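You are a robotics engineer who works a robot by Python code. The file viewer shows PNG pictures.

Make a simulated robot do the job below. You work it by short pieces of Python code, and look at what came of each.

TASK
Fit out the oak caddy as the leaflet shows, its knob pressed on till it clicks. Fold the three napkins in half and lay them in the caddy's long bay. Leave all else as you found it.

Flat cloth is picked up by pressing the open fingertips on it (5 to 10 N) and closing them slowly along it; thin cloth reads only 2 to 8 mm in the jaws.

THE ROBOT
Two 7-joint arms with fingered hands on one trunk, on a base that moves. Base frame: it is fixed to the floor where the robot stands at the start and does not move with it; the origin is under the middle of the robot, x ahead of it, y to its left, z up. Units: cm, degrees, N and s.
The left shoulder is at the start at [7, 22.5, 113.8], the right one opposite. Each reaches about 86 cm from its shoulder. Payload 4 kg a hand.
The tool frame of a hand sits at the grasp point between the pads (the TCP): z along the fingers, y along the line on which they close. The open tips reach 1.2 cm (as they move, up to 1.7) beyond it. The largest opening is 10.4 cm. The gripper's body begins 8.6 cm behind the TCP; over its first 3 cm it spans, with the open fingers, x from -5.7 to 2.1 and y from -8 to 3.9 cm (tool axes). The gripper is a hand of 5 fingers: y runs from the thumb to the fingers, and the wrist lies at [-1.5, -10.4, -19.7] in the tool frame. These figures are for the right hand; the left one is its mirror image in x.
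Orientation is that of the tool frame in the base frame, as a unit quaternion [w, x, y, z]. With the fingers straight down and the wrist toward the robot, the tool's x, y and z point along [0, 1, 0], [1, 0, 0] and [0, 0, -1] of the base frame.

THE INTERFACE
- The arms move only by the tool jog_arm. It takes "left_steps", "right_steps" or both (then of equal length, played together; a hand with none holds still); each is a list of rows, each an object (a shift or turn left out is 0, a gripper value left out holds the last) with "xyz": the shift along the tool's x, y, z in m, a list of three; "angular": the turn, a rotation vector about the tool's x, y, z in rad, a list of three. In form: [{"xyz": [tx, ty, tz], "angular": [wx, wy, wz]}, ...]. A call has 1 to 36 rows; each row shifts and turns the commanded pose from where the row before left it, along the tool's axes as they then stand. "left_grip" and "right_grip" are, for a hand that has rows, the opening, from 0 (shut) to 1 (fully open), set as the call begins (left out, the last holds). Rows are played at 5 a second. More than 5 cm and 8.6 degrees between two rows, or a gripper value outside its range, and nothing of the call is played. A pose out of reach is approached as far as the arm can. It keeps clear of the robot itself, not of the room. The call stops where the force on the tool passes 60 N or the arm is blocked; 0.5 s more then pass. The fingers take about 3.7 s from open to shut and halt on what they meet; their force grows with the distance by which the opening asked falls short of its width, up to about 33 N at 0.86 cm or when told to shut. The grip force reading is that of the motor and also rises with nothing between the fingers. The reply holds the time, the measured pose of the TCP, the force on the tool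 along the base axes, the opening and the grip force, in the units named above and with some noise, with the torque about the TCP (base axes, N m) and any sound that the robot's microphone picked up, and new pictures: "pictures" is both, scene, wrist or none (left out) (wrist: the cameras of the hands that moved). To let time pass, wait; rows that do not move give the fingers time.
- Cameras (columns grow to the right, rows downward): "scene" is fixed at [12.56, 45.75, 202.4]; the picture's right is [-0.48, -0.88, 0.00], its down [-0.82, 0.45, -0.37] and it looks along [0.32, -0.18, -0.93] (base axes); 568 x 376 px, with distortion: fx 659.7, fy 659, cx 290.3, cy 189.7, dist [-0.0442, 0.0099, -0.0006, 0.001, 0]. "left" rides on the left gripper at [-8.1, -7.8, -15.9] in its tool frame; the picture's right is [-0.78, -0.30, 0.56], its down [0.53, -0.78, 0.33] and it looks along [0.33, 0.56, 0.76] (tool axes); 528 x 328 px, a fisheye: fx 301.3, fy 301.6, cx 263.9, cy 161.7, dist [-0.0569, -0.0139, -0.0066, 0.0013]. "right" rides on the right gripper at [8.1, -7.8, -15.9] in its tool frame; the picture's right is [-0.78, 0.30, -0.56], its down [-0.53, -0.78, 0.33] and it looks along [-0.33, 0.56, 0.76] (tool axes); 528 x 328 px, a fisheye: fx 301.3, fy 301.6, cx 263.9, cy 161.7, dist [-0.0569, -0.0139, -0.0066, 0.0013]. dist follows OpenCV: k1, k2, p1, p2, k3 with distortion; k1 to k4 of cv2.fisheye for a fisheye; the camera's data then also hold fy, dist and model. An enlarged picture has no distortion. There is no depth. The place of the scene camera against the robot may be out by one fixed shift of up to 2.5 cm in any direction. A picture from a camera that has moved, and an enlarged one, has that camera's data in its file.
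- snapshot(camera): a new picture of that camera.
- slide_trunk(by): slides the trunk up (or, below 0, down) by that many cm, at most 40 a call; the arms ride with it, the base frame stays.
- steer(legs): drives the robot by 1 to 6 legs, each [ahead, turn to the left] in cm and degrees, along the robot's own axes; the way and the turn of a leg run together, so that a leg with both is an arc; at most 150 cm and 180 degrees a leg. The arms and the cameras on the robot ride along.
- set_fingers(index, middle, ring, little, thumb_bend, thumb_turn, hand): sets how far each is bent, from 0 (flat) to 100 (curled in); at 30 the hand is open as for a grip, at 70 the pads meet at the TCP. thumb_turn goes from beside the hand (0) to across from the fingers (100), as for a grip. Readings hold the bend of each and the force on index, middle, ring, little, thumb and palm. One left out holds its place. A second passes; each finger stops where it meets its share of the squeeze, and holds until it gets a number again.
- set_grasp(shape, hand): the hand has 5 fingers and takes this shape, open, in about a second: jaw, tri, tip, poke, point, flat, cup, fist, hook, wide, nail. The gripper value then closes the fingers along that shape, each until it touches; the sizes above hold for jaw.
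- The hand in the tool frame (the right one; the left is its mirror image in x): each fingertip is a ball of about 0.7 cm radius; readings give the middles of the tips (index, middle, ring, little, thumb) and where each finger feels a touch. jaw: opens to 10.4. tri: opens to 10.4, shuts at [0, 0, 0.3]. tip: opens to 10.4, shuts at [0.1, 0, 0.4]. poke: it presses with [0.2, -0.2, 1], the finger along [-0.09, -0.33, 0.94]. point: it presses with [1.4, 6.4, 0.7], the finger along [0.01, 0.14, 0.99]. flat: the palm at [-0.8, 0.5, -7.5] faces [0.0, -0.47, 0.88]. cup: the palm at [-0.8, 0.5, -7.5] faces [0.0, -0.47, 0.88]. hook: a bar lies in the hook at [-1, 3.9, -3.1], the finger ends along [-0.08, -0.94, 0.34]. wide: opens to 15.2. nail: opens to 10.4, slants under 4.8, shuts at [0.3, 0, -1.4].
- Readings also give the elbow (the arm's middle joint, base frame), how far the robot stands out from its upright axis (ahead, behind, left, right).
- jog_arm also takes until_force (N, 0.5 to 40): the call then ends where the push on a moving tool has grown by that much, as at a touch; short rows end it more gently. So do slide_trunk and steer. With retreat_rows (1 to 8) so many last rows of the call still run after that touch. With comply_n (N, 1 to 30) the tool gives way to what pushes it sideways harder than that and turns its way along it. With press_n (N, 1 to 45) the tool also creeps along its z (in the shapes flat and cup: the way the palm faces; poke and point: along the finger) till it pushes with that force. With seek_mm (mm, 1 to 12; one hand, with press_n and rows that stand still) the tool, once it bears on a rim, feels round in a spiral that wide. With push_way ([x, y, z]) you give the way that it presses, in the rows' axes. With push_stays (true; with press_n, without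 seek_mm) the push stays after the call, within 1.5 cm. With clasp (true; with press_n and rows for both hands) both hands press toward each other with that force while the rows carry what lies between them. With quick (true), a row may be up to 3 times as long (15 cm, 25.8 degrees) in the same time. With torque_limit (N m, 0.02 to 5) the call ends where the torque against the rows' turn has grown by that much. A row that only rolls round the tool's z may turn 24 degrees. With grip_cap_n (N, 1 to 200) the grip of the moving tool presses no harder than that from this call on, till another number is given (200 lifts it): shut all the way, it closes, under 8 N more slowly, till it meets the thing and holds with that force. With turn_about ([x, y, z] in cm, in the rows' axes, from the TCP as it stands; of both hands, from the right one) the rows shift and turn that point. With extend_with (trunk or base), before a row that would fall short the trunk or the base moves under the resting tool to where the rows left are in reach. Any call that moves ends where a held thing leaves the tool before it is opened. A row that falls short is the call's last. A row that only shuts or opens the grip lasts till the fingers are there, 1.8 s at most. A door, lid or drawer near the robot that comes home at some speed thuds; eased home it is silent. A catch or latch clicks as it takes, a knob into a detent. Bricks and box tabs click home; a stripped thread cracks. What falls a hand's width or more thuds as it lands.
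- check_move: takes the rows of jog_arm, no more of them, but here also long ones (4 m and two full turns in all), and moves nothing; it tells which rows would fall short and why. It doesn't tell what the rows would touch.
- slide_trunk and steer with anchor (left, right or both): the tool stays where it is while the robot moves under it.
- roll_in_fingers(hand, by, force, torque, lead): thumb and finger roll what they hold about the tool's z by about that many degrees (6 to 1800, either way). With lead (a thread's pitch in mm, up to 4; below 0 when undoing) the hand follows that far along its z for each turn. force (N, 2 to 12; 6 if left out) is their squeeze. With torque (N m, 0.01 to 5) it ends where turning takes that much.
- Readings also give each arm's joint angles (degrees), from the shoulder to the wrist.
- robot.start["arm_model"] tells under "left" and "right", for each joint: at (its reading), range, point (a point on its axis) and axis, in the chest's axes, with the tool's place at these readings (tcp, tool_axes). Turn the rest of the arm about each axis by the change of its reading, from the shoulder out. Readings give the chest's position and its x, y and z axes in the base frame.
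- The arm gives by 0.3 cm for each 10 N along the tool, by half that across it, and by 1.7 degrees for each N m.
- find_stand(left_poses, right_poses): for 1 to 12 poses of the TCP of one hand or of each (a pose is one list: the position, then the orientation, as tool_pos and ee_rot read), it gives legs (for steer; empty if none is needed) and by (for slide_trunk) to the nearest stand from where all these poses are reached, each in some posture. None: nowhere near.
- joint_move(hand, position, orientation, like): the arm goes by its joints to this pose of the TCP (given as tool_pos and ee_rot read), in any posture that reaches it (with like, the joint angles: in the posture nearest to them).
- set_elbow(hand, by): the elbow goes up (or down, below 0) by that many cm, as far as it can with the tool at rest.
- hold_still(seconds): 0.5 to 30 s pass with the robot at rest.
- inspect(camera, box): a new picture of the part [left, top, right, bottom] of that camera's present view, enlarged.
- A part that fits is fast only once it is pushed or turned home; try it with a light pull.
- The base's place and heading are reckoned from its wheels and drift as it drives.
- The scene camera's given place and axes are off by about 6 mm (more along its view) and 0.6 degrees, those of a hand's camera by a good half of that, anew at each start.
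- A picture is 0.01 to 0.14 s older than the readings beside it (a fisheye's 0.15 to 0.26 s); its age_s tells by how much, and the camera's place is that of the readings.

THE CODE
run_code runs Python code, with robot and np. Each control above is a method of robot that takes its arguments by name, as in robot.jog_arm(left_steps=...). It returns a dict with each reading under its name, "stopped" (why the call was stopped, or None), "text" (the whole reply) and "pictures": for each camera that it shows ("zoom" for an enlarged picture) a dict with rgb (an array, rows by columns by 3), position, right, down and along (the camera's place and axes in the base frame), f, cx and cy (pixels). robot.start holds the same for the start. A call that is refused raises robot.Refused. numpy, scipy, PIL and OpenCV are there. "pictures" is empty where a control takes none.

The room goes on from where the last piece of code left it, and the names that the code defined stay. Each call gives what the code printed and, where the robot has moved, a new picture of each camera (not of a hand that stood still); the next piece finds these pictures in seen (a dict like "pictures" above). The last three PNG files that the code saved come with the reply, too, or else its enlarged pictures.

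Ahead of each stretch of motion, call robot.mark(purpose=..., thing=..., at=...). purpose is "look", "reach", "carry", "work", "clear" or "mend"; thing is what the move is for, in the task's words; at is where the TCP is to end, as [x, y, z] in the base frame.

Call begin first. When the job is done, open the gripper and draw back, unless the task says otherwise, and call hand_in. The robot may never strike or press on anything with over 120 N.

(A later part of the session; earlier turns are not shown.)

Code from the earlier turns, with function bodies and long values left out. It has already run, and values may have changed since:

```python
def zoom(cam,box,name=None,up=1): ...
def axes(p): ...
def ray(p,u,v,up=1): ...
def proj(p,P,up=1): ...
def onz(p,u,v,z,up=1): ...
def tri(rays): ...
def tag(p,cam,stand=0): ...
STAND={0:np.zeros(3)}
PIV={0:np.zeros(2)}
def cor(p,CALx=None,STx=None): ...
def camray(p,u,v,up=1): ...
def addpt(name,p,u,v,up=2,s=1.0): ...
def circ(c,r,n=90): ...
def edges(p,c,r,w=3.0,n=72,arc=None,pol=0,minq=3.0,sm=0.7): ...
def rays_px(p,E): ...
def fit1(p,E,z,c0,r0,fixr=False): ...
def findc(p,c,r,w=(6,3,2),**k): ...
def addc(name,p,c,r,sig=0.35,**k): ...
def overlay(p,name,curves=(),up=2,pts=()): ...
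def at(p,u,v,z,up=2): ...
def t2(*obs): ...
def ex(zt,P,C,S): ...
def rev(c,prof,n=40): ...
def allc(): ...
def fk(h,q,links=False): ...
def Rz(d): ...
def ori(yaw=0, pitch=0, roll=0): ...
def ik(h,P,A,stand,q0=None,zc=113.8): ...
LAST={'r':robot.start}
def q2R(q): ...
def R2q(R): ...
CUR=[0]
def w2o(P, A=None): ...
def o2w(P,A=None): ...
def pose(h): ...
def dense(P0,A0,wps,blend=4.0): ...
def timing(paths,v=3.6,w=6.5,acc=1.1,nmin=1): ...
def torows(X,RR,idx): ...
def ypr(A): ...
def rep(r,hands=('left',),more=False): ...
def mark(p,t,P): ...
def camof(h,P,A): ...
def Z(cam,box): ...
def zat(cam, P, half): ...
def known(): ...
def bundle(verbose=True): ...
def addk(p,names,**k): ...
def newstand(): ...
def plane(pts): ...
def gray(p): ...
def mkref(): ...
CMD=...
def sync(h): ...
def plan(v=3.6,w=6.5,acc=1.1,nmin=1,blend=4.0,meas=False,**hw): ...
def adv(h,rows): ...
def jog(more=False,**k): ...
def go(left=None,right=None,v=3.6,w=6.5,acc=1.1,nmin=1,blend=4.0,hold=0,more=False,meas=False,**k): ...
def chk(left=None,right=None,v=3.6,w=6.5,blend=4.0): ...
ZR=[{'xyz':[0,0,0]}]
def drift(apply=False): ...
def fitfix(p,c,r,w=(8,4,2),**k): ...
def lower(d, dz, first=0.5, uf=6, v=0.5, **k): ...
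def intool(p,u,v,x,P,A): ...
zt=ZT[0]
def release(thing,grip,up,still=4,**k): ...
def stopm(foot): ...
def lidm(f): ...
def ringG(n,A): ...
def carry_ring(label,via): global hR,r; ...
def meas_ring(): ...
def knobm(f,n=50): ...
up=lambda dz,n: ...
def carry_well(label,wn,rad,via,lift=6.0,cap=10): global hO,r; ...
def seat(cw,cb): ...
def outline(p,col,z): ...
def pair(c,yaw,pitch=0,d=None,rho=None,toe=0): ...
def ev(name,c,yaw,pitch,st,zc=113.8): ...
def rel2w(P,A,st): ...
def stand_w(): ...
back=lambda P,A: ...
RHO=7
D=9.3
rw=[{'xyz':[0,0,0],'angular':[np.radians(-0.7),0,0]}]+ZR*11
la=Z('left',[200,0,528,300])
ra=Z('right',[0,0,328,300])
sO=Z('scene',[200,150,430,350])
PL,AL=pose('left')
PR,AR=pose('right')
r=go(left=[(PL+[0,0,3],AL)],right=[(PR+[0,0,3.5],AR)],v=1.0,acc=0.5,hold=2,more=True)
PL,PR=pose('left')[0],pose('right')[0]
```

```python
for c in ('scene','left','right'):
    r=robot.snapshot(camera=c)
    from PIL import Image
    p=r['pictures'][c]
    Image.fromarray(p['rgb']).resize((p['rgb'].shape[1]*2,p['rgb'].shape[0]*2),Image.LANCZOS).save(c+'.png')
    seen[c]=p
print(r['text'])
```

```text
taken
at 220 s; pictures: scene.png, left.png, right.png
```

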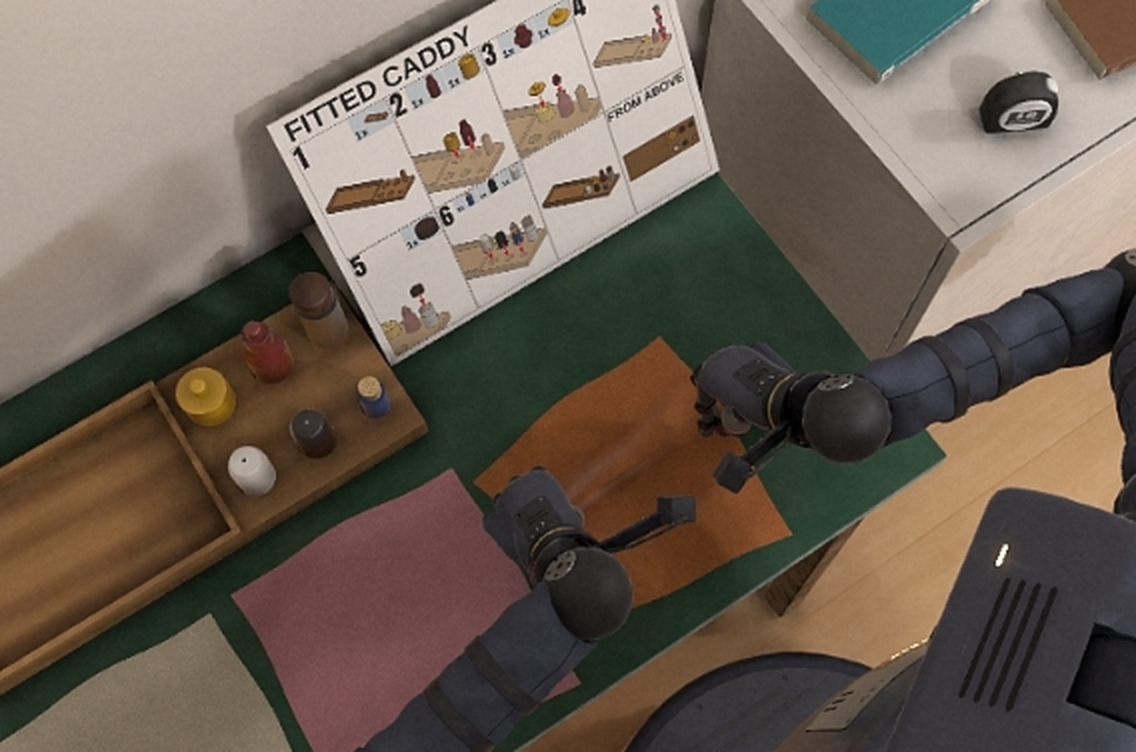

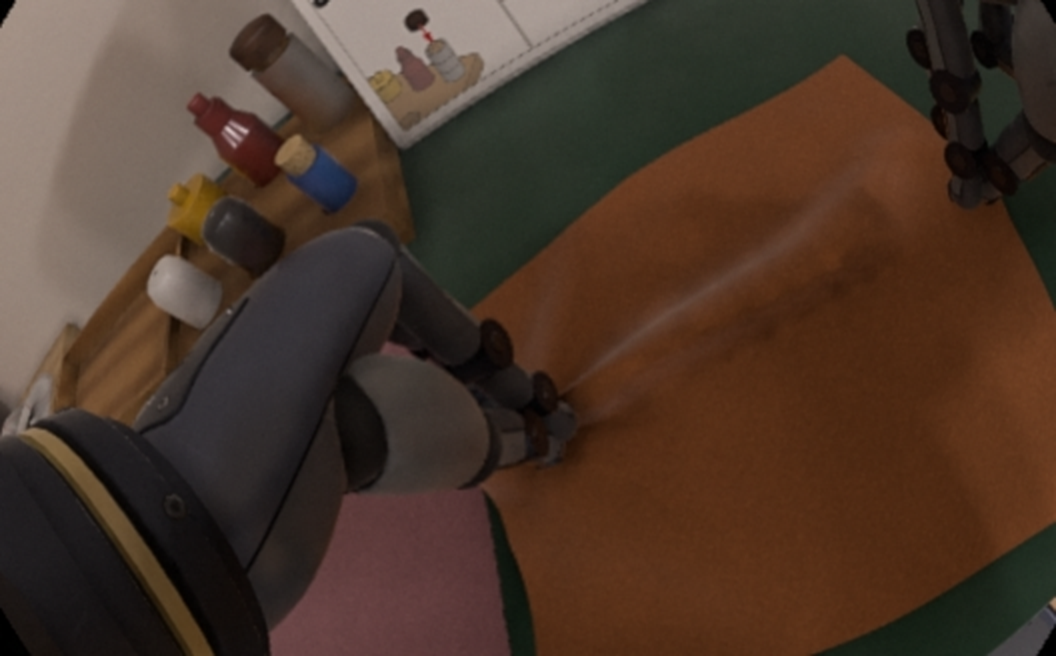

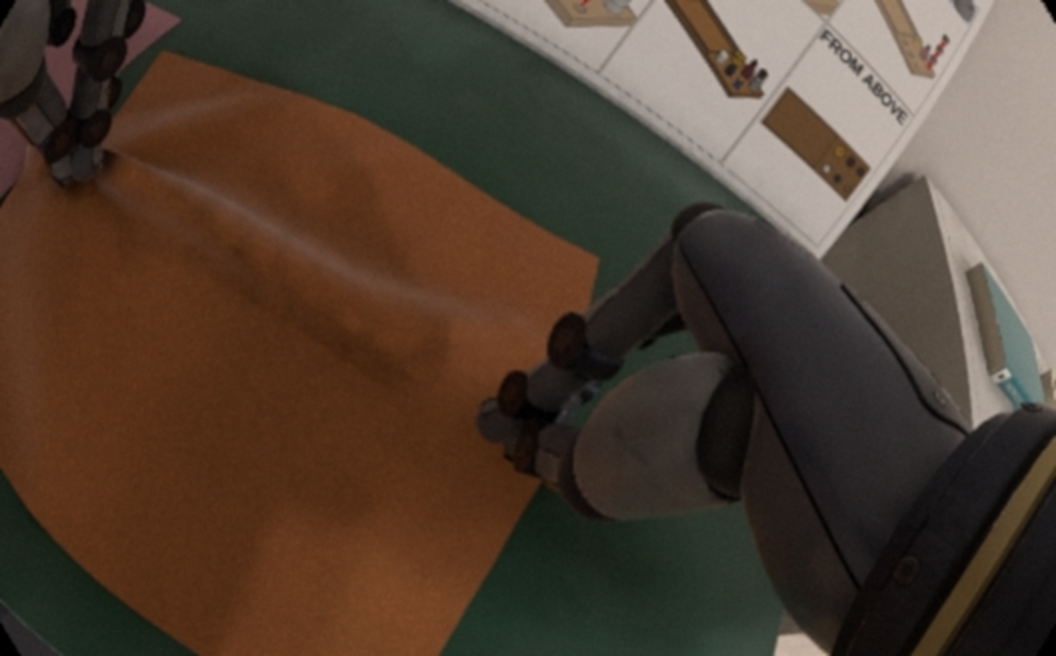

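```python
r=LAST['r']
for k,v in r.items():
    if k not in('pictures','text'): print(k,v)
z1=Z('right',[0,30,110,140]); z2=Z('left',[230,160,330,260]); z3=Z('left',[440,30,528,130])
```

```text
stopped None
time 219.9
left_tool_pos [43.93, 32.97, 79.4]
left_ee_rot [0.05, 0.674, 0.736, -0.035]
left_wrist_force [1.7, 0.4, 1.5]
left_mean force [1.74, 0.27, 1.46]
left_torque [0.08, 0.37, -0.26]
left_opening 0.0
left_grip_force 14.2
left_shape tri
left_bend [71.0, 68.0, 100.0, 100.0, 70.0, 100.0]
left_finger forces [0.0, 0.0, 0.1, 0.0, 0.0, 0.1]
left_fingertips [[-0.73, -0.17, 0.32], [0.92, 0.84, 0.61], [2.48, -0.42, -6.62], [3.72, -0.47, -7.04], [0.3, -0.41, 0.34]]
left_joint angles [40.7, 41.9, -71.7, 132.2, 15.8, -87.3, 81.2]
left_elbow [24.1, 65.29, 94.5]
right_tool_pos [45.26, 14.58, 79.39]
right_ee_rot [-0.043, 0.674, 0.737, 0.042]
right_wrist_force [-1.2, 1.0, -0.3]
right_mean force [-1.15, 0.89, -0.24]
right_torque [-0.12, -0.18, -0.03]
right_opening 0.0
right_grip_force 3.4
right_shape tri
right_bend [71.0, 69.0, 98.0, 100.0, 70.0, 100.0]
right_finger forces [0.0, 0.0, 0.0, 0.0, 0.0, 0.0]
right_fingertips [[0.73, -0.23, 0.32], [-0.83, 0.79, 0.38], [-2.46, -0.57, -5.99], [-3.63, -0.72, -6.6], [-0.28, -0.24, 0.11]]
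right_joint angles [45.0, 42.9, -76.0, 132.1, 18.1, -85.7, 83.4]
right_elbow [32.0, -21.0, 96.0]
left joints allow a turn about the tool's z of [260.0, -30.0]
right joints allow a turn about the tool's z of [80.0, -260.0]
trunk travel left (down, up) [-63.1, 30.9]
robot x, y, heading [3.31, 20.61, 4.6]
stands out [46.0, 27.0, 50.0, 51.0]
chest position [3.28, 20.4, 113.65]
chest axes [[0.9968, 0.0797, -0.0001], [-0.0797, 0.9968, 0.0], [0.0001, 0.0, 1.0]]
stops so far 2
at 220 s; pictures: 292_zoom.png, 293_zoom.png, 294_zoom.png
```

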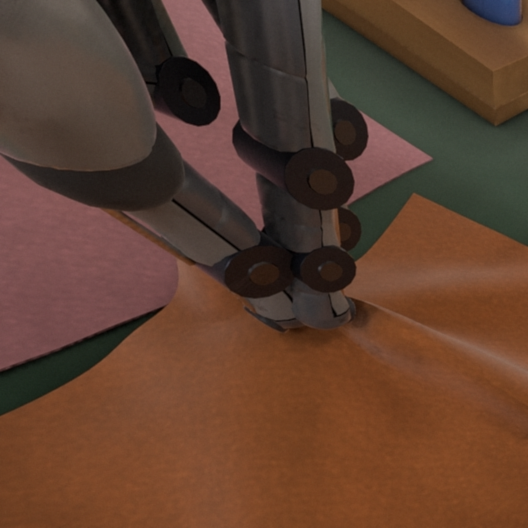

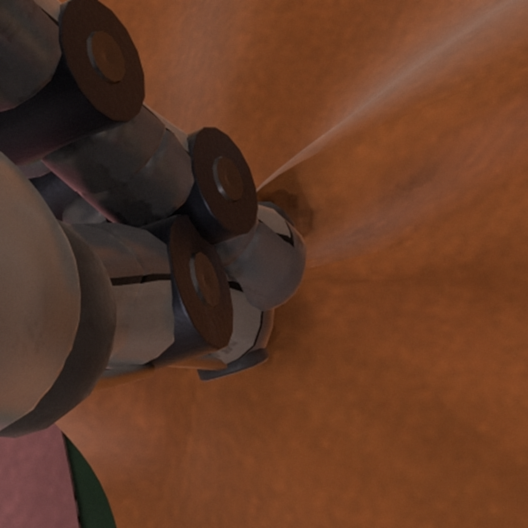

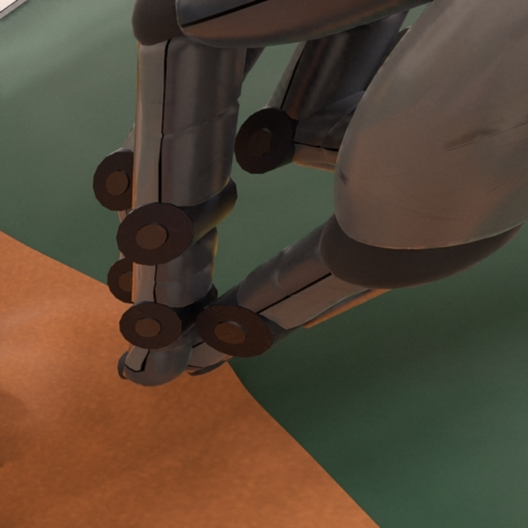

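```python
S=robot.snapshot(camera='scene')['pictures']['scene']
zs=Z('scene',[220,150,410,310])
```

```text
at 220 s; pictures: 296_zoom.png
```

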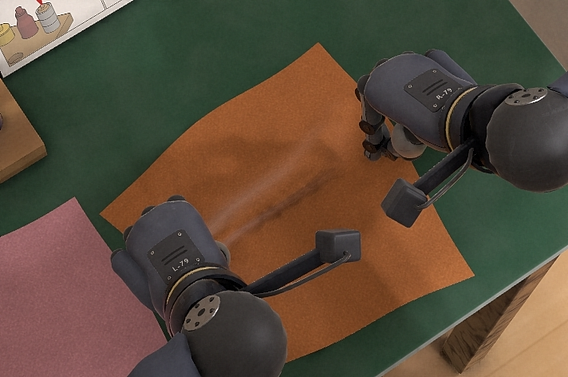

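```python
for n,(u,v) in dict(FR=(318,42),NR=(473,277),FL=(99,215),e1=(355,85),e3=(440,215),far1=(215,107),far2=(270,72),near1=(380,322),near2=(290,361)).items(): print(n,at(zs,u,v,75.2,1).round(2))
pr=tag(seen['right'],'right',CUR[0]); pl=tag(seen['left'],'left',CUR[0])
for n,(u,v) in dict(FR=(598,259),e1=(594,298),e2=(540,487),e3=(490,570),e4=(442,654),FL=(163,53)).items(): print('R',n,at(pr,u,v,75.2).round(2))
for n,(u,v) in dict(FR=(842,56),e1=(930,122),e2=(1005,205),e3=(1054,300)).items(): print('L',n,at(pl,u,v,75.2).round(2))
print(pose('left')[0],pose('right')[0],D,RHO)
```

```text
FR [57.2  13.53 75.2 ]
NR [32.23 12.97 75.2 ]
FL [52.34 38.05 75.2 ]
e1 [52.03 12.76 75.2 ]
e3 [38.21 12.52 75.2 ]
far1 [56.2  24.59 75.2 ]
far2 [56.75 18.72 75.2 ]
near1 [32.72 21.82 75.2 ]
near2 [33.52 30.01 75.2 ]
R FR [57.23 13.51 75.2 ]
R e1 [54.98 12.9  75.2 ]
R e2 [45.38 11.76 75.2 ]
R e3 [41.4  12.25 75.2 ]
R e4 [37.64 12.54 75.2 ]
R FL [52.39 37.7  75.2 ]
L FR [57.18 13.62 75.2 ]
L e1 [50.98 12.31 75.2 ]
L e2 [45.38 11.77 75.2 ]
L e3 [40.56 12.23 75.2 ]
[43.56 33.13 79.4 ] [44.95 14.74 79.39] 9.3 7
at 220 s; pictures: none, as the robot has not moved
```

```python
def tipsw(h):
    P,A=pose(h); T=np.array(LAST['r'][h+'_fingertips'],float); return (P+T@A.T).round(2)
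PRn=np.array([44.7,15.3,76.8])
mark('mend','orange napkin',PRn)
r=rep(robot.set_grasp(shape='tip',hand='right'),('right',),True)
sync('right')
r=go(right=[(PRn,ori(5,0.5,7))],v=1.0,nmin=7,hold=3,right_grip=0.5,more=True)
print(tipsw('right'))
```

```text
t=220.8 right [44.94 14.74 79.38] [5.3 0.1 6.9] F [-1.1, 1.0, -0.3] open 9.28 ff [0.1, 0.1, 0.0, 0.0, 0.0, 0.0] | stop: None
   tips [[0.36, 5.61, 0.34], [-0.85, -0.41, -4.6], [-2.49, -0.6, -5.66], [-3.73, -0.63, -6.36], [-0.1, -5.68, 0.19]] bend [33.0, 92.0, 96.0, 98.0, 33.0, 98.0] q [45.0, 42.9, -76.0, 132.1, 18.1, -85.7, 83.4] elb [32.0, -21.0, 96.0] chest [3.27, 20.4, 113.65]
   extra {'stops so far': 2}
t=223.1 right [44.71 15.24 76.83] [5.1 0.5 7. ] F [0.3, 0.3, 0.2] open 5.17 ff [0.0, 0.0, 0.0, 0.1, 0.0, 0.0] | stop: None
   tips [[-0.02, 3.31, 0.41], [-0.94, -0.47, -4.7], [-2.5, -0.7, -5.52], [-3.53, -0.82, -6.18], [-0.02, -3.37, 0.24]] bend [49.0, 93.0, 95.0, 96.0, 51.0, 100.0] q [42.1, 41.8, -77.8, 129.4, 13.4, -83.4, 84.4] elb [31.3, -20.5, 94.7] chest [3.27, 20.4, 113.65]
   extra {'left_mean force': [1.81, 0.34, 1.5], 'right_mean force': [0.27, 0.31, 0.27], "right joints allow a turn about the tool's z of": [40.0, -70.0], 'stops so far': 2}
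[[48.01 15.56 76.45]
 [44.33 13.69 81.37]
 [44.24 12.03 82.  ]
 [44.22 10.92 82.52]
 [41.36 14.95 76.56]]
at 223 s; pictures: scene, right
```

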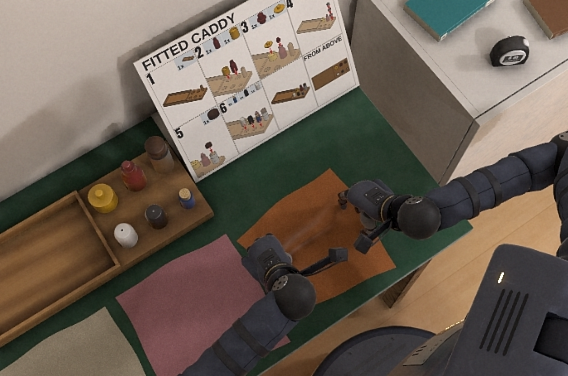

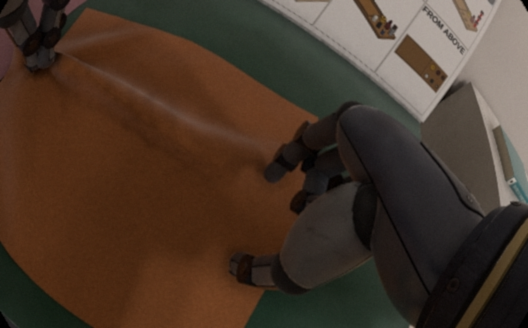

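```python
r=go(right=[(PRn+[0,0.05,-0.45],ori(5,0.0,7))],v=0.5,nmin=2,hold=4,press_n=8,more=True)
print(tipsw('right')); print(r['text'])
```

```text
t=224.5 right [44.75 15.41 76.19] [ 5.1 -0.   7.3] F [-0.1, -0.5, 7.1] open 5.27 ff [0.0, 0.0, 0.1, 0.0, 0.2, 0.1] | stop: None
   tips [[-0.02, 3.31, 0.41], [-0.94, -0.47, -4.7], [-2.5, -0.7, -5.52], [-3.53, -0.82, -6.18], [-0.06, -3.37, 0.31]] bend [49.0, 93.0, 95.0, 96.0, 50.0, 100.0] q [41.5, 41.5, -77.7, 128.3, 13.5, -82.2, 84.2] elb [31.2, -20.4, 94.5] chest [3.22, 20.4, 113.64]
   extra {'left_mean force': [1.31, -0.23, 2.45], 'right_mean force': [-0.21, -0.88, 9.52], "right joints allow a turn about the tool's z of": [40.0, -70.0], 'stops so far': 2}
[[48.05 15.73 75.78]
 [44.42 13.84 80.73]
 [44.34 12.18 81.35]
 [44.31 11.07 81.87]
 [41.4  15.09 75.88]]
time: 224.5
left_tool_pos: [43.89, 32.97, 79.39]
left_ee_rot: [0.05, 0.674, 0.736, -0.035]
left_wrist_force: [1.0, -0.2, 2.8]
left_mean force: [1.31, -0.23, 2.45]
left_torque: [0.17, 0.42, -0.14]
left_opening: 0.0
left_grip_force: 14.6
left_shape: tri
left_bend: [71.0, 68.0, 100.0, 100.0, 70.0, 100.0]
left_finger forces: [0.0, 0.1, 0.0, 0.0, 0.1, 0.0]
left_fingertips: [[-0.73, -0.17, 0.32], [0.92, 0.84, 0.61], [2.48, -0.42, -6.62], [3.72, -0.47, -7.04], [0.3, -0.41, 0.34]]
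left_joint angles: [40.7, 41.9, -71.8, 132.2, 15.8, -87.3, 81.2]
left_elbow: [24.0, 65.3, 94.5]
right_tool_pos: [45.06, 15.25, 76.19]
right_ee_rot: [-0.047, 0.675, 0.735, 0.043]
right_wrist_force: [-0.1, -0.5, 7.1]
right_mean force: [-0.21, -0.88, 9.52]
right_torque: [-0.06, 0.36, 0.02]
right_opening: 5.27
right_grip_force: 0.1
right_shape: tip
right_bend: [49.0, 93.0, 95.0, 96.0, 50.0, 100.0]
right_finger forces: [0.0, 0.0, 0.1, 0.0, 0.2, 0.1]
right_fingertips: [[-0.02, 3.31, 0.41], [-0.94, -0.47, -4.7], [-2.5, -0.7, -5.52], [-3.53, -0.82, -6.18], [-0.06, -3.37, 0.31]]
right_joint angles: [41.5, 41.5, -77.7, 128.3, 13.5, -82.2, 84.2]
right_elbow: [31.2, -20.4, 94.5]
right joints allow a turn about the tool's z of: [40.0, -70.0]
trunk travel left (down, up): [-63.1, 30.9]
robot x, y, heading: [3.31, 20.61, 4.6]
stands out: [47.0, 27.0, 50.0, 50.0]
chest position: [3.22, 20.4, 113.64]
chest axes: [[0.9968, 0.0798, 0.0004], [-0.0798, 0.9968, 0.0], [-0.0004, 0.0, 1.0]]
stops so far: 2
at 225 s; pictures: scene, right
```

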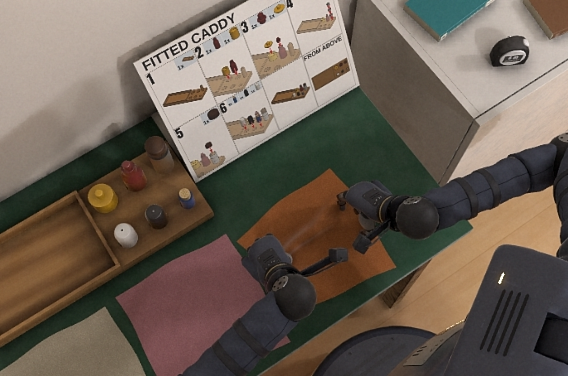

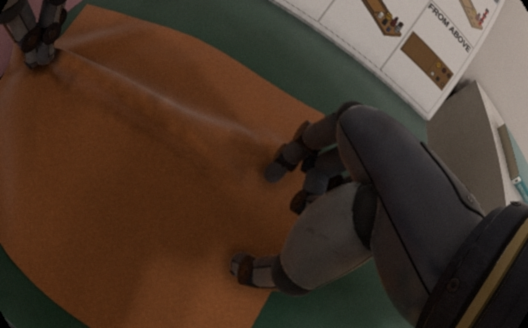

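```python
def tq(hs=('left','right')):
    r=LAST['r']
    for h in hs: print('   ',h,'torque',r[h+'_torque'],'meanF',r.get(h+'_mean force'),'gripF',r[h+'_grip_force'])
st=[{'xyz':[0,0,0],'angular':[np.radians(0.5),0,0]}]*2+[{'xyz':[0,0,0]}]*3
r=jog(True,right_steps=st,press_n=8); tq(('right',)); print(tipsw('right'))
```

```text
t=225.7 right [44.82 15.49 76.18] [ 5.4 -0.3  7.1] F [-1.0, 0.4, 9.1] open 5.17 ff [0.1, 0.0, 0.0, 0.0, 0.0, 0.0] | stop: None
   tips [[-0.02, 3.31, 0.41], [-0.94, -0.47, -4.7], [-2.5, -0.7, -5.52], [-3.53, -0.82, -6.18], [0.12, -3.44, 0.3]] bend [50.0, 93.0, 95.0, 96.0, 50.0, 100.0] q [41.8, 41.3, -77.6, 128.0, 14.0, -82.3, 83.8] elb [31.3, -20.3, 94.5] chest [3.22, 20.41, 113.65]
   extra {'left_mean force': [0.96, -0.23, 2.76], 'right_mean force': [-0.78, 0.65, 8.2], "right joints allow a turn about the tool's z of": [40.0, -70.0], 'stops so far': 2}
    right torque [-0.08, -0.2, 0.01] meanF [-0.78, 0.65, 8.2] gripF 0.1
[[48.11 15.83 75.76]
 [44.52 13.94 80.73]
 [44.44 12.28 81.35]
 [44.43 11.17 81.88]
 [41.38 15.32 75.91]]
at 226 s; pictures: scene
```

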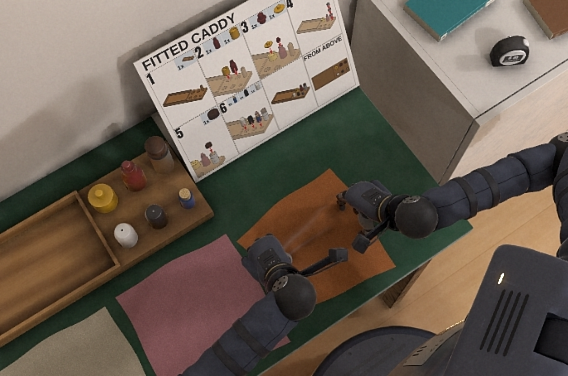

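```python
mark('work','orange napkin',pose('right')[0])
r=jog(True,right_steps=[{'xyz':[0,0,0]}]*16,press_n=8,right_grip=0.0,grip_cap_n=7); tq(('right',)); print(tipsw('right'))
z1=zat('left',pose('right')[0],40); z2=zat('right',pose('right')[0],60)
```

```text
t=232.1 right [45.01 15.4  76.1 ] [ 5.2 -0.   7. ] F [4.4, -1.8, 7.9] open 1.84 ff [0.1, 0.0, 0.0, 0.0, 0.0, 0.1] | stop: None
   tips [[0.13, 2.21, 0.3], [-0.86, -0.31, -5.96], [-2.56, -0.5, -6.56], [-3.68, -0.44, -7.01], [0.1, 0.23, -0.04]] bend [59.0, 100.0, 100.0, 100.0, 73.0, 100.0] q [41.6, 41.4, -77.5, 127.8, 13.6, -82.2, 83.8] elb [31.2, -20.3, 94.4] chest [3.27, 20.41, 113.65]
   extra {'left_mean force': [0.9, 0.02, 0.45], 'right_mean force': [4.4, -1.52, 7.87], "right joints allow a turn about the tool's z of": [40.0, -70.0], 'stops so far': 2}
    right torque [0.19, -0.1, 0.2] meanF [4.4, -1.52, 7.87] gripF 7.6
[[47.2  15.77 75.82]
 [44.85 13.8  81.91]
 [44.82 12.03 82.3 ]
 [44.99 10.87 82.61]
 [45.23 15.52 76.15]]
at 232 s; pictures: scene, right, 305_zoom.png, 306_zoom.png
```

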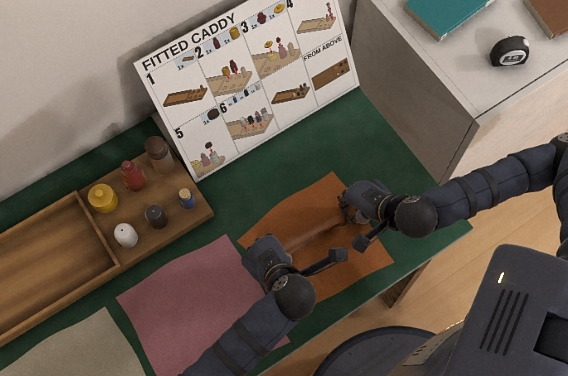

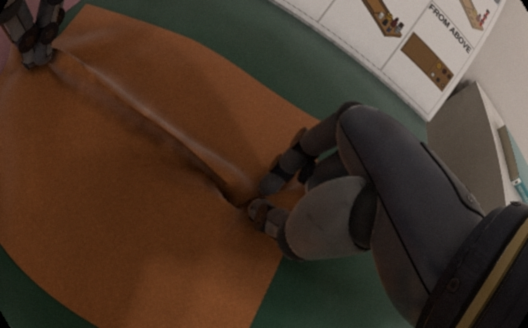

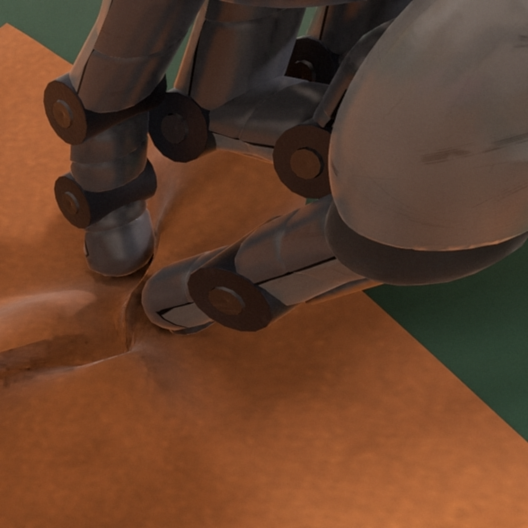

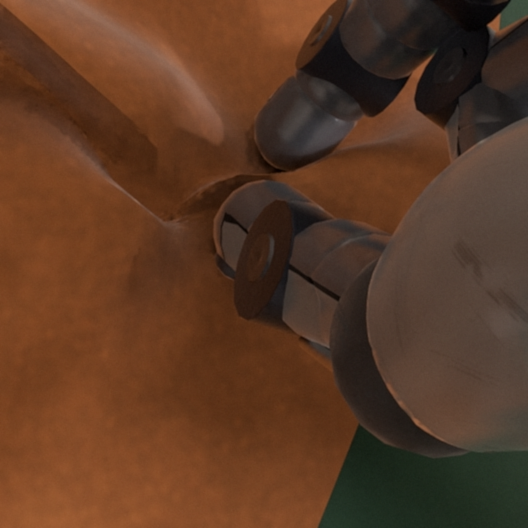

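```python
r=jog(True,right_steps=[{'xyz':[0,0,0]}]*7,press_n=6,right_grip=0.0,grip_cap_n=20); tq(('right',)); print(tipsw('right'))
z1=zat('left',pose('right')[0],40); z2=zat('right',pose('right')[0],60)
```

```text
t=233.7 right [44.94 15.46 76.07] [ 5.2 -0.4  7.1] F [2.4, 0.1, 6.4] open 1.53 ff [0.1, 0.0, 0.1, 0.1, 0.0, 0.1] | stop: None
   tips [[-0.07, 1.69, 0.2], [-0.92, -0.19, -5.91], [-2.51, -0.4, -6.52], [-3.68, -0.44, -7.01], [0.07, 0.28, -0.11]] bend [63.0, 100.0, 100.0, 100.0, 74.0, 100.0] q [41.6, 41.3, -77.5, 127.7, 14.0, -82.2, 83.7] elb [31.3, -20.3, 94.4] chest [3.26, 20.41, 113.65]
   extra {'left_mean force': [0.89, -0.03, 0.44], 'right_mean force': [2.52, -0.01, 6.44], "right joints allow a turn about the tool's z of": [40.0, -70.0], 'stops so far': 2}
    right torque [0.05, 0.03, 0.14] meanF [2.52, -0.01, 6.44] gripF 19.8
[[46.63 15.57 75.85]
 [44.94 13.81 81.82]
 [44.89 12.15 82.23]
 [44.96 10.93 82.58]
 [45.22 15.54 76.19]]
at 234 s; pictures: scene, right, 309_zoom.png, 310_zoom.png
```

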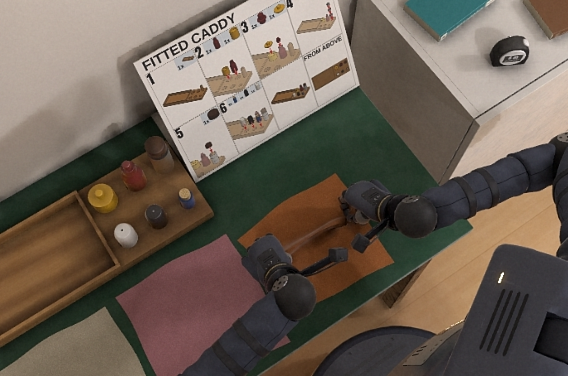

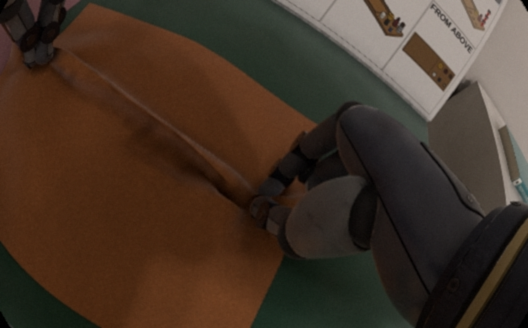

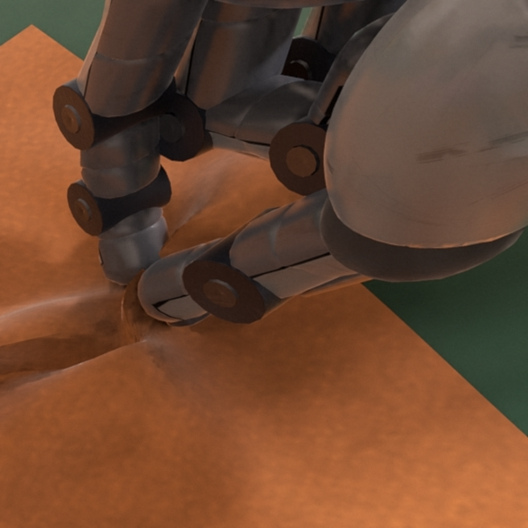

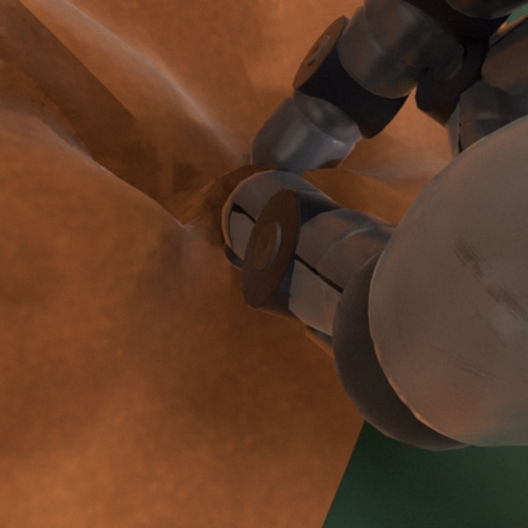

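```python
sync('right')
Pn=np.array([44.6,15.4,79.4])
mark('carry','orange napkin',Pn)
r=go(right=[(Pn,ori(5,0,7))],v=0.8,hold=2,more=True); tq()
print(tipsw('right'))
z1=zat('left',pose('right')[0],60); z2=zat('right',pose('right')[0],80)
```

```text
t=235.2 right [44.43 15.38 79.22] [ 4.8 -0.6  6.8] F [1.0, 0.3, -0.5] open 1.46 ff [0.0, 0.0, 0.1, 0.1, 0.1, 0.0] | stop: None
   tips [[-0.07, 1.69, 0.2], [-0.92, -0.19, -5.91], [-2.51, -0.4, -6.52], [-3.68, -0.44, -7.01], [0.07, 0.28, -0.11]] bend [63.0, 100.0, 100.0, 100.0, 74.0, 100.0] q [43.7, 41.1, -75.0, 131.9, 17.7, -87.8, 83.2] elb [32.0, -20.2, 95.1] chest [3.28, 20.4, 113.64]
   extra {'left_mean force': [0.88, 0.01, 0.42], 'right_mean force': [0.51, -0.26, -0.54], "right joints allow a turn about the tool's z of": [30.0, -260.0], 'stops so far': 2}
    left torque [0.14, 0.17, -0.13] meanF [0.88, 0.01, 0.42] gripF 14.8
    right torque [-0.05, 0.05, -0.07] meanF [0.51, -0.26, -0.54] gripF 20.7
[[46.12 15.48 78.99]
 [44.44 13.76 84.98]
 [44.38 12.1  85.4 ]
 [44.44 10.88 85.75]
 [44.71 15.46 79.33]]
at 235 s; pictures: scene, right, 313_zoom.png, 314_zoom.png
```

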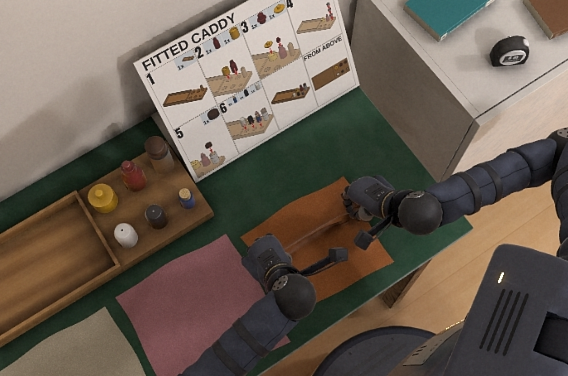

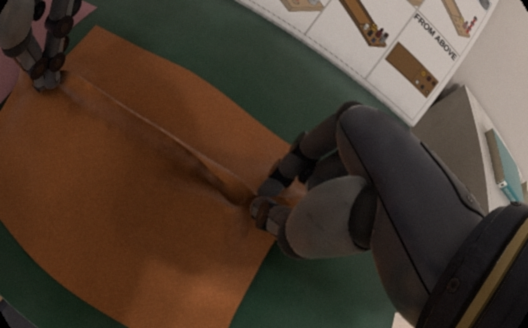

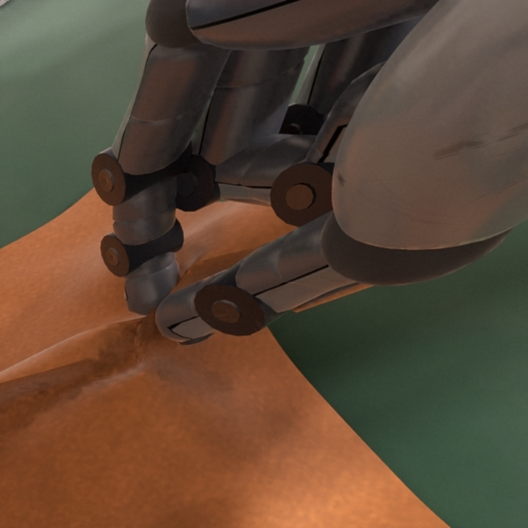

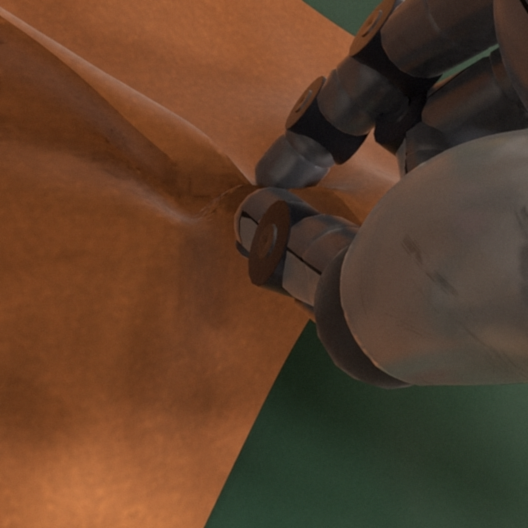

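```python
sync('left'); 
PL,AL=o2w(*CMD['left']); PR,AR=o2w(*CMD['right'])
print(PL,PR)
Lw=[(np.r_[PL[:2],95.0],AL)]; Rw=[(np.r_[PR[:2],95.0],AR)]
chk(left=Lw,right=Rw,v=2.0)
mark('carry','orange napkin',(Lw[0][0]+Rw[0][0])/2)
r=go(left=Lw,right=Rw,v=2.0,acc=0.7,hold=2,more=True); tq()
```

```text
[43.56 33.13 79.39] [44.6 15.4 79.4]
10 rows: ['every row is in reach', 'left fingertips at the last pose, as now bent (base frame): [[43.9, 32.2, 94.8], [44.8, 33.9, 94.4], [43.2, 36.2, 101.3], [42.9, 37.4, 101.5], [43.5, 33.1, 94.6]]']
t=237.9 left [43.56 33.11 94.94] [ 5.2  0.8 -6.8] F [0.7, -1.7, 1.5] open 0.0 ff [0.0, 0.1, 0.0, 0.1, 0.0, 0.0] | stop: None
   tips [[-0.73, -0.17, 0.32], [0.92, 0.84, 0.61], [2.48, -0.42, -6.62], [3.72, -0.47, -7.04], [0.3, -0.41, 0.34]] bend [71.0, 68.0, 100.0, 100.0, 70.0, 100.0] q [62.7, 38.4, -60.9, 140.2, 44.2, -106.2, 83.9] elb [31.2, 64.4, 102.2] chest [3.27, 20.41, 113.69]
t=237.9 right [44.55 15.43 94.77] [ 4.8 -0.6  6.8] F [0.6, 0.4, -0.1] open 1.33 ff [0.0, 0.0, 0.1, 0.0, 0.1, 0.1] | stop: None
   tips [[0.28, 1.71, 0.29], [-0.92, -0.19, -5.91], [-2.51, -0.4, -6.52], [-3.68, -0.44, -7.01], [0.26, 0.23, -0.02]] bend [63.0, 100.0, 100.0, 100.0, 72.0, 100.0] q [66.0, 37.9, -64.3, 139.6, 46.8, -104.9, 86.5] elb [38.6, -18.3, 103.5] chest [3.27, 20.41, 113.69]
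   extra {'left_mean force': [0.9, -1.59, 1.1], 'right_mean force': [0.37, 0.33, -0.25], "left joints allow a turn about the tool's z of": [260.0, -70.0], "right joints allow a turn about the tool's z of": [70.0, -260.0], 'stops so far': 2}
    left torque [0.33, 0.2, 0.2] meanF [0.9, -1.59, 1.1] gripF 14.7
    right torque [-0.08, 0.16, 0.13] meanF [0.37, 0.33, -0.25] gripF 19.7
at 238 s; pictures: scene, right, left
```

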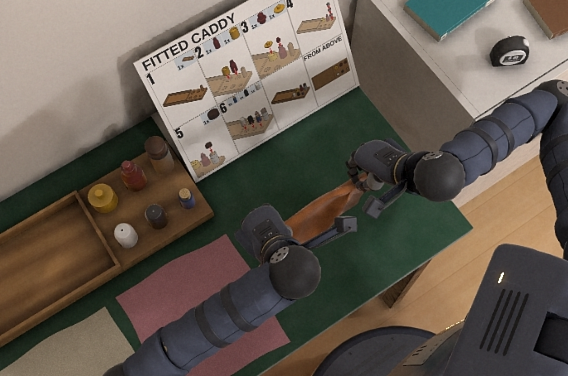

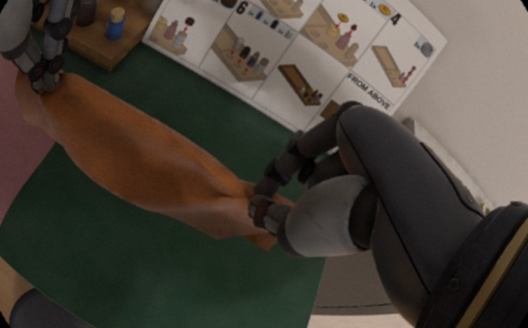

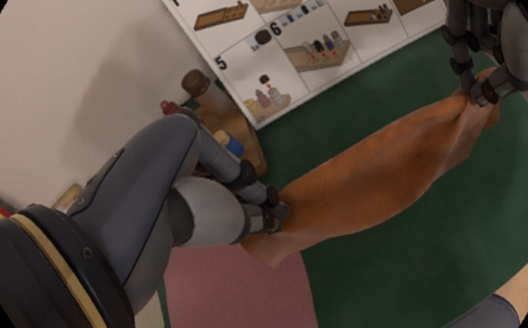

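```python
z1=Z('left',[220,40,528,300]); z2=Z('right',[0,30,308,290]); z3=Z('scene',[250,150,400,260])
```

```text
at 243 s; pictures: 319_zoom.png, 320_zoom.png, 321_zoom.png
```

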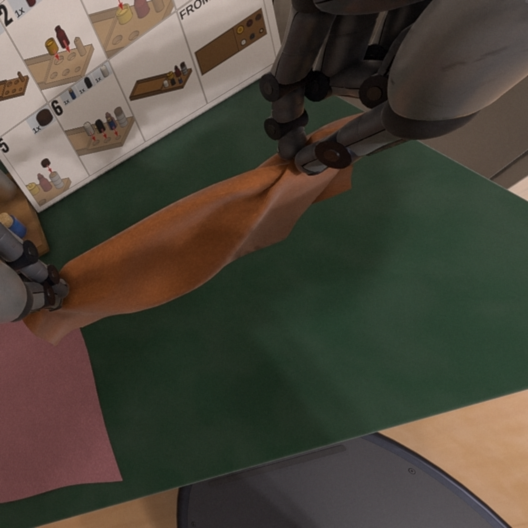

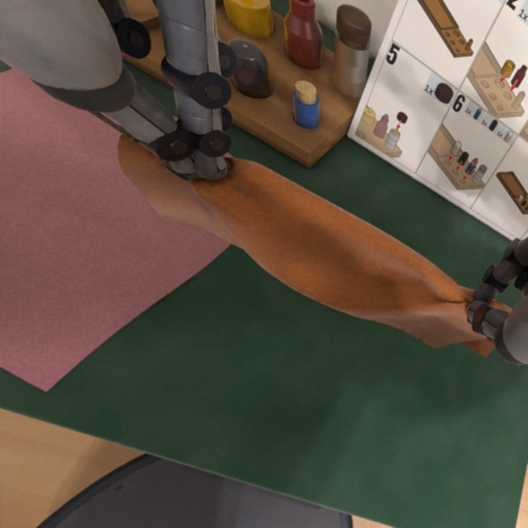

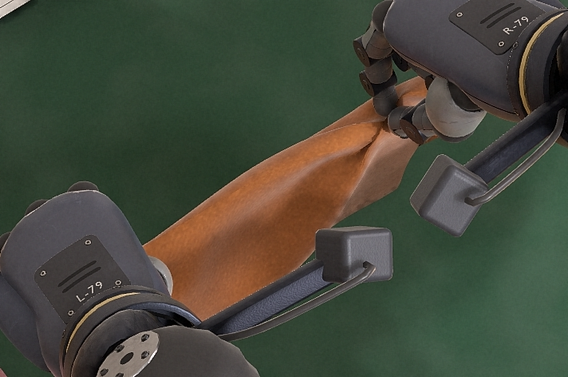

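```python
print(stand_w(),STAND,PIV)
for st in ([0.5,65,5],[-0.5,64,5],[0.5,64,8]):
    st=np.array(st,float)
    ev('bay',[70.3,77.2,78],4.9,0,st)
    ev('bay10',[70.3,77.2,78],4.9,10,st)
    ev('pk',[41.6,51.1,76.2],2.5,0,st)
    ev('pkup',[41.6,51.1,92],2.5,0,st)
    ev('bg',[39.5,77.9,76.2],4.5,0,st)
    ev('bgup',[39.5,77.9,92],4.5,0,st)
print([ (j['range']) for j in robot.start['arm_model']['left']['joints']] if 'joints' in robot.start['arm_model']['left'] else robot.start['arm_model']['left'])
```

```text
[ 2.98 20.63  4.79] {0: array([0., 0., 0.]), 2: array([-0.41,  0.03,  0.01]), 3: array([-0.33,  0.02,  0.  ]), 4: array([-0.33,  0.02,  0.  ])} {0: array([0., 0.]), 1: array([4.85, 9.52]), 2: array([ 3.38, 20.42]), 3: array([ 3.38, 20.42]), 4: array([ 3.38, 20.42])}
bay [ 0.5 65.   5. ] l e=0.0 q=[ 57.  25. -60.  66.  40. -57.  41.] wr=[ 60.  19. -16.] r e=0.0 q=[ 62.  11. -68.  59.  35. -58.  53.] wr=[ 60.  -7. -16.]
bay10 [ 0.5 65.   5. ] l e=0.0 q=[ 51.  28. -57.  74.  27. -51.  48.] wr=[ 57.  19. -19.] r e=0.0 q=[ 57.  14. -66.  68.  20. -55.  60.] wr=[ 57.  -7. -19.]
pk [ 0.5 65.   5. ] l e=0.0 q=[ 41.  11. -81. 112.   7. -95.  84.] wr=[ 30.  -4. -18.] r e=0.0 q=[ 17.  75. -53. 133.  19. -54.  77.] wr=[ 29. -30. -18.]
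pkup [ 0.5 65.   5. ] l e=0.0 q=[ 96.   8. -99. 121.  54. -89. 116.] wr=[30. -4. -2.] r e=0.3 q=[ 30.  84. -34. 144.  54. -68.  67.] wr=[ 29. -30.  -2.]
bg [ 0.5 65.   5. ] l e=0.0 q=[ 23.  60. -58. 133.  16. -69.  73.] wr=[ 30.  23. -18.] r e=0.0 q=[ 32.  22. -71. 122.   3. -94.  78.] wr=[ 29.  -4. -18.]
bgup [ 0.5 65.   5. ] l e=0.6 q=[ 78.  68. -83. 144.  50. -77.  81.] wr=[31. 23. -2.] r e=0.0 q=[  95.   22. -100.  133.   52.  -90.  116.] wr=[29. -4. -2.]
bay [-0.5 64.   5. ] l e=0.0 q=[ 58.  24. -59.  63.  42. -55.  38.] wr=[ 61.  20. -16.] r e=0.0 q=[ 64.   8. -69.  53.  37. -56.  51.] wr=[ 61.  -6. -16.]
bay10 [-0.5 64.   5. ] l e=0.0 q=[ 52.  27. -57.  71.  29. -49.  45.] wr=[ 58.  20. -19.] r e=0.0 q=[ 58.  11. -67.  63.  21. -53.  60.] wr=[ 58.  -6. -19.]
pk [-0.5 64.   5. ] l e=0.0 q=[ 43.  12. -81. 111.   9. -93.  85.] wr=[ 31.  -3. -18.] r e=0.0 q=[ 18.  72. -53. 132.  20. -57.  75.] wr=[ 30. -29. -18.]
pkup [-0.5 64.   5. ] l e=0.0 q=[ 95.  10. -99. 121.  53. -88. 114.] wr=[31. -3. -2.] r e=0.0 q=[ 50.  82. -54. 143.  52. -70.  70.] wr=[ 30. -29.  -2.]
bg [-0.5 64.   5. ] l e=0.0 q=[ 24.  61. -57. 132.  18. -67.  72.] wr=[ 31.  24. -18.] r e=0.0 q=[ 36.  21. -74. 120.   6. -94.  81.] wr=[ 31.  -3. -18.]
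bgup [-0.5 64.   5. ] l e=0.0 q=[ 66.  69. -70. 144.  49. -78.  77.] wr=[31. 24. -2.] r e=0.0 q=[ 95.  21. -99. 130.  52. -89. 115.] wr=[31. -3. -2.]
bay [ 0.5 64.   8. ] l e=0.0 q=[ 59.  21. -61.  62.  42. -55.  38.] wr=[ 61.  17. -16.] r e=0.0 q=[ 61.  14. -67.  62.  34. -60.  55.] wr=[ 60.  -9. -16.]
bay10 [ 0.5 64.   8. ] l e=0.0 q=[ 53.  24. -59.  71.  29. -49.  45.] wr=[ 58.  17. -19.] r e=0.0 q=[ 55.  17. -64.  70.  19. -57.  61.] wr=[ 57.  -9. -19.]
pk [ 0.5 64.   8. ] l e=0.0 q=[ 42.  10. -82. 111.   8. -93.  83.] wr=[ 30.  -4. -18.] r e=0.0 q=[ 15.  78. -54. 135.  16. -55.  83.] wr=[ 27. -31. -18.]
pkup [ 0.5 64.   8. ] l e=0.0 q=[ 95.   7. -98. 120.  53. -88. 114.] wr=[30. -4. -2.] r e=1.2 q=[  8.  88. -13. 144.  57. -66.  68.] wr=[ 29. -31.  -2.]
bg [ 0.5 64.   8. ] l e=0.0 q=[ 26.  58. -59. 131.  19. -68.  70.] wr=[ 31.  22. -18.] r e=0.0 q=[ 24.  20. -63. 123.  -2. -96.  72.] wr=[ 29.  -4. -18.]
bgup [ 0.5 64.   8. ] l e=0.0 q=[ 68.  65. -73. 143.  49. -79.  77.] wr=[31. 22. -2.] r e=0.0 q=[  96.   23. -101.  134.   52.  -91.  119.] wr=[29. -4. -2.]
{'at': [22.75, 67.66, 1.56, 120.66, 64.54, -89.9, 27.6], 'range': [[-66.0, 170.0], [-23.0, 147.0], [-147.0, 147.0], [2.0, 144.0], [-164.0, 164.0], [-115.0, 115.0], [-172.0, 172.0]], 'point': [[6.98, 15.49, 0.01], [6.98, 22.49, 0.01], [8.44, 31.64, -3.46], [13.66, 53.03, -10.73], [21.88, 50.04, -5.65], [36.84, 40.29, 5.55], [40.15, 40.29, 1.16]], 'axis': [[0.0, -1.0, -0.0001], [0.9221, -0.0001, 0.3869], [-0.1471, -0.925, 0.3504], [0.3827, -0.3799, -0.8421], [-0.7096, 0.4628, -0.5313], [-0.3696, -0.8865, -0.2785], [-0.6011, -0.0004, 0.7992]], 'slides': [False, False, False, False, False, False, False], 'tcp': [47.27, 38.79, -14.18], 'tool_axes': [[-0.0007, 1.0, 0.0], [1.0, 0.0007, -0.0009], [-0.0009, -0.0001, -1.0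]]}
at 243 s; pictures: none, as the robot has not moved
```

```python
st0=stand_w(); tgt=np.array([-0.5,64.0])
d=tgt-st0[:2]; hd=np.degrees(np.arctan2(d[1],d[0]))
legs=[[0,float(hd-st0[2])],[float(np.linalg.norm(d)),0],[0,float(4.9-hd)]]
print(legs)
mark('carry','orange napkin',[40.5,67.5,95])
r=rep(robot.steer(legs=legs),('left','right'),True); print(stand_w(), r['robot x, y, heading'])
```

```text
[[0, 89.80381493721761], [43.50828993624912, 0], [0, -89.69299999116984]]
t=253.4 left [40.58 75.95 94.92] [ 3.6  0.9 -6.9] F [-0.9, -1.3, -0.2] open 0.0 ff [0.0, 0.0, 0.0, 0.0, 0.1, 0.0] | stop: None
   tips [[-0.73, -0.17, 0.32], [0.92, 0.84, 0.61], [2.48, -0.42, -6.62], [3.72, -0.47, -7.04], [0.3, -0.41, 0.34]] bend [71.0, 68.0, 100.0, 100.0, 70.0, 100.0] q [62.6, 38.3, -60.9, 140.2, 44.1, -106.2, 83.9] elb [29.3, 107.6, 102.1] chest [0.11, 64.41, 113.68]
t=253.4 right [41.06 58.27 94.75] [ 3.2 -0.6  6.8] F [-0.9, 0.7, 0.0] open 1.33 ff [0.1, 0.1, 0.0, 0.0, 0.0, 0.1] | stop: None
   tips [[0.28, 1.71, 0.29], [-0.92, -0.19, -5.91], [-2.51, -0.4, -6.52], [-3.68, -0.44, -7.01], [0.26, 0.23, -0.02]] bend [63.0, 100.0, 100.0, 100.0, 71.0, 100.0] q [65.9, 37.9, -64.3, 139.7, 46.7, -105.0, 86.5] elb [34.3, 24.8, 103.4] chest [0.11, 64.41, 113.68]
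   extra {'stops so far': 2}
[-0.36 64.25  3.39] [0.11, 64.24, 3.2]
at 254 s; pictures: scene, right, left
```

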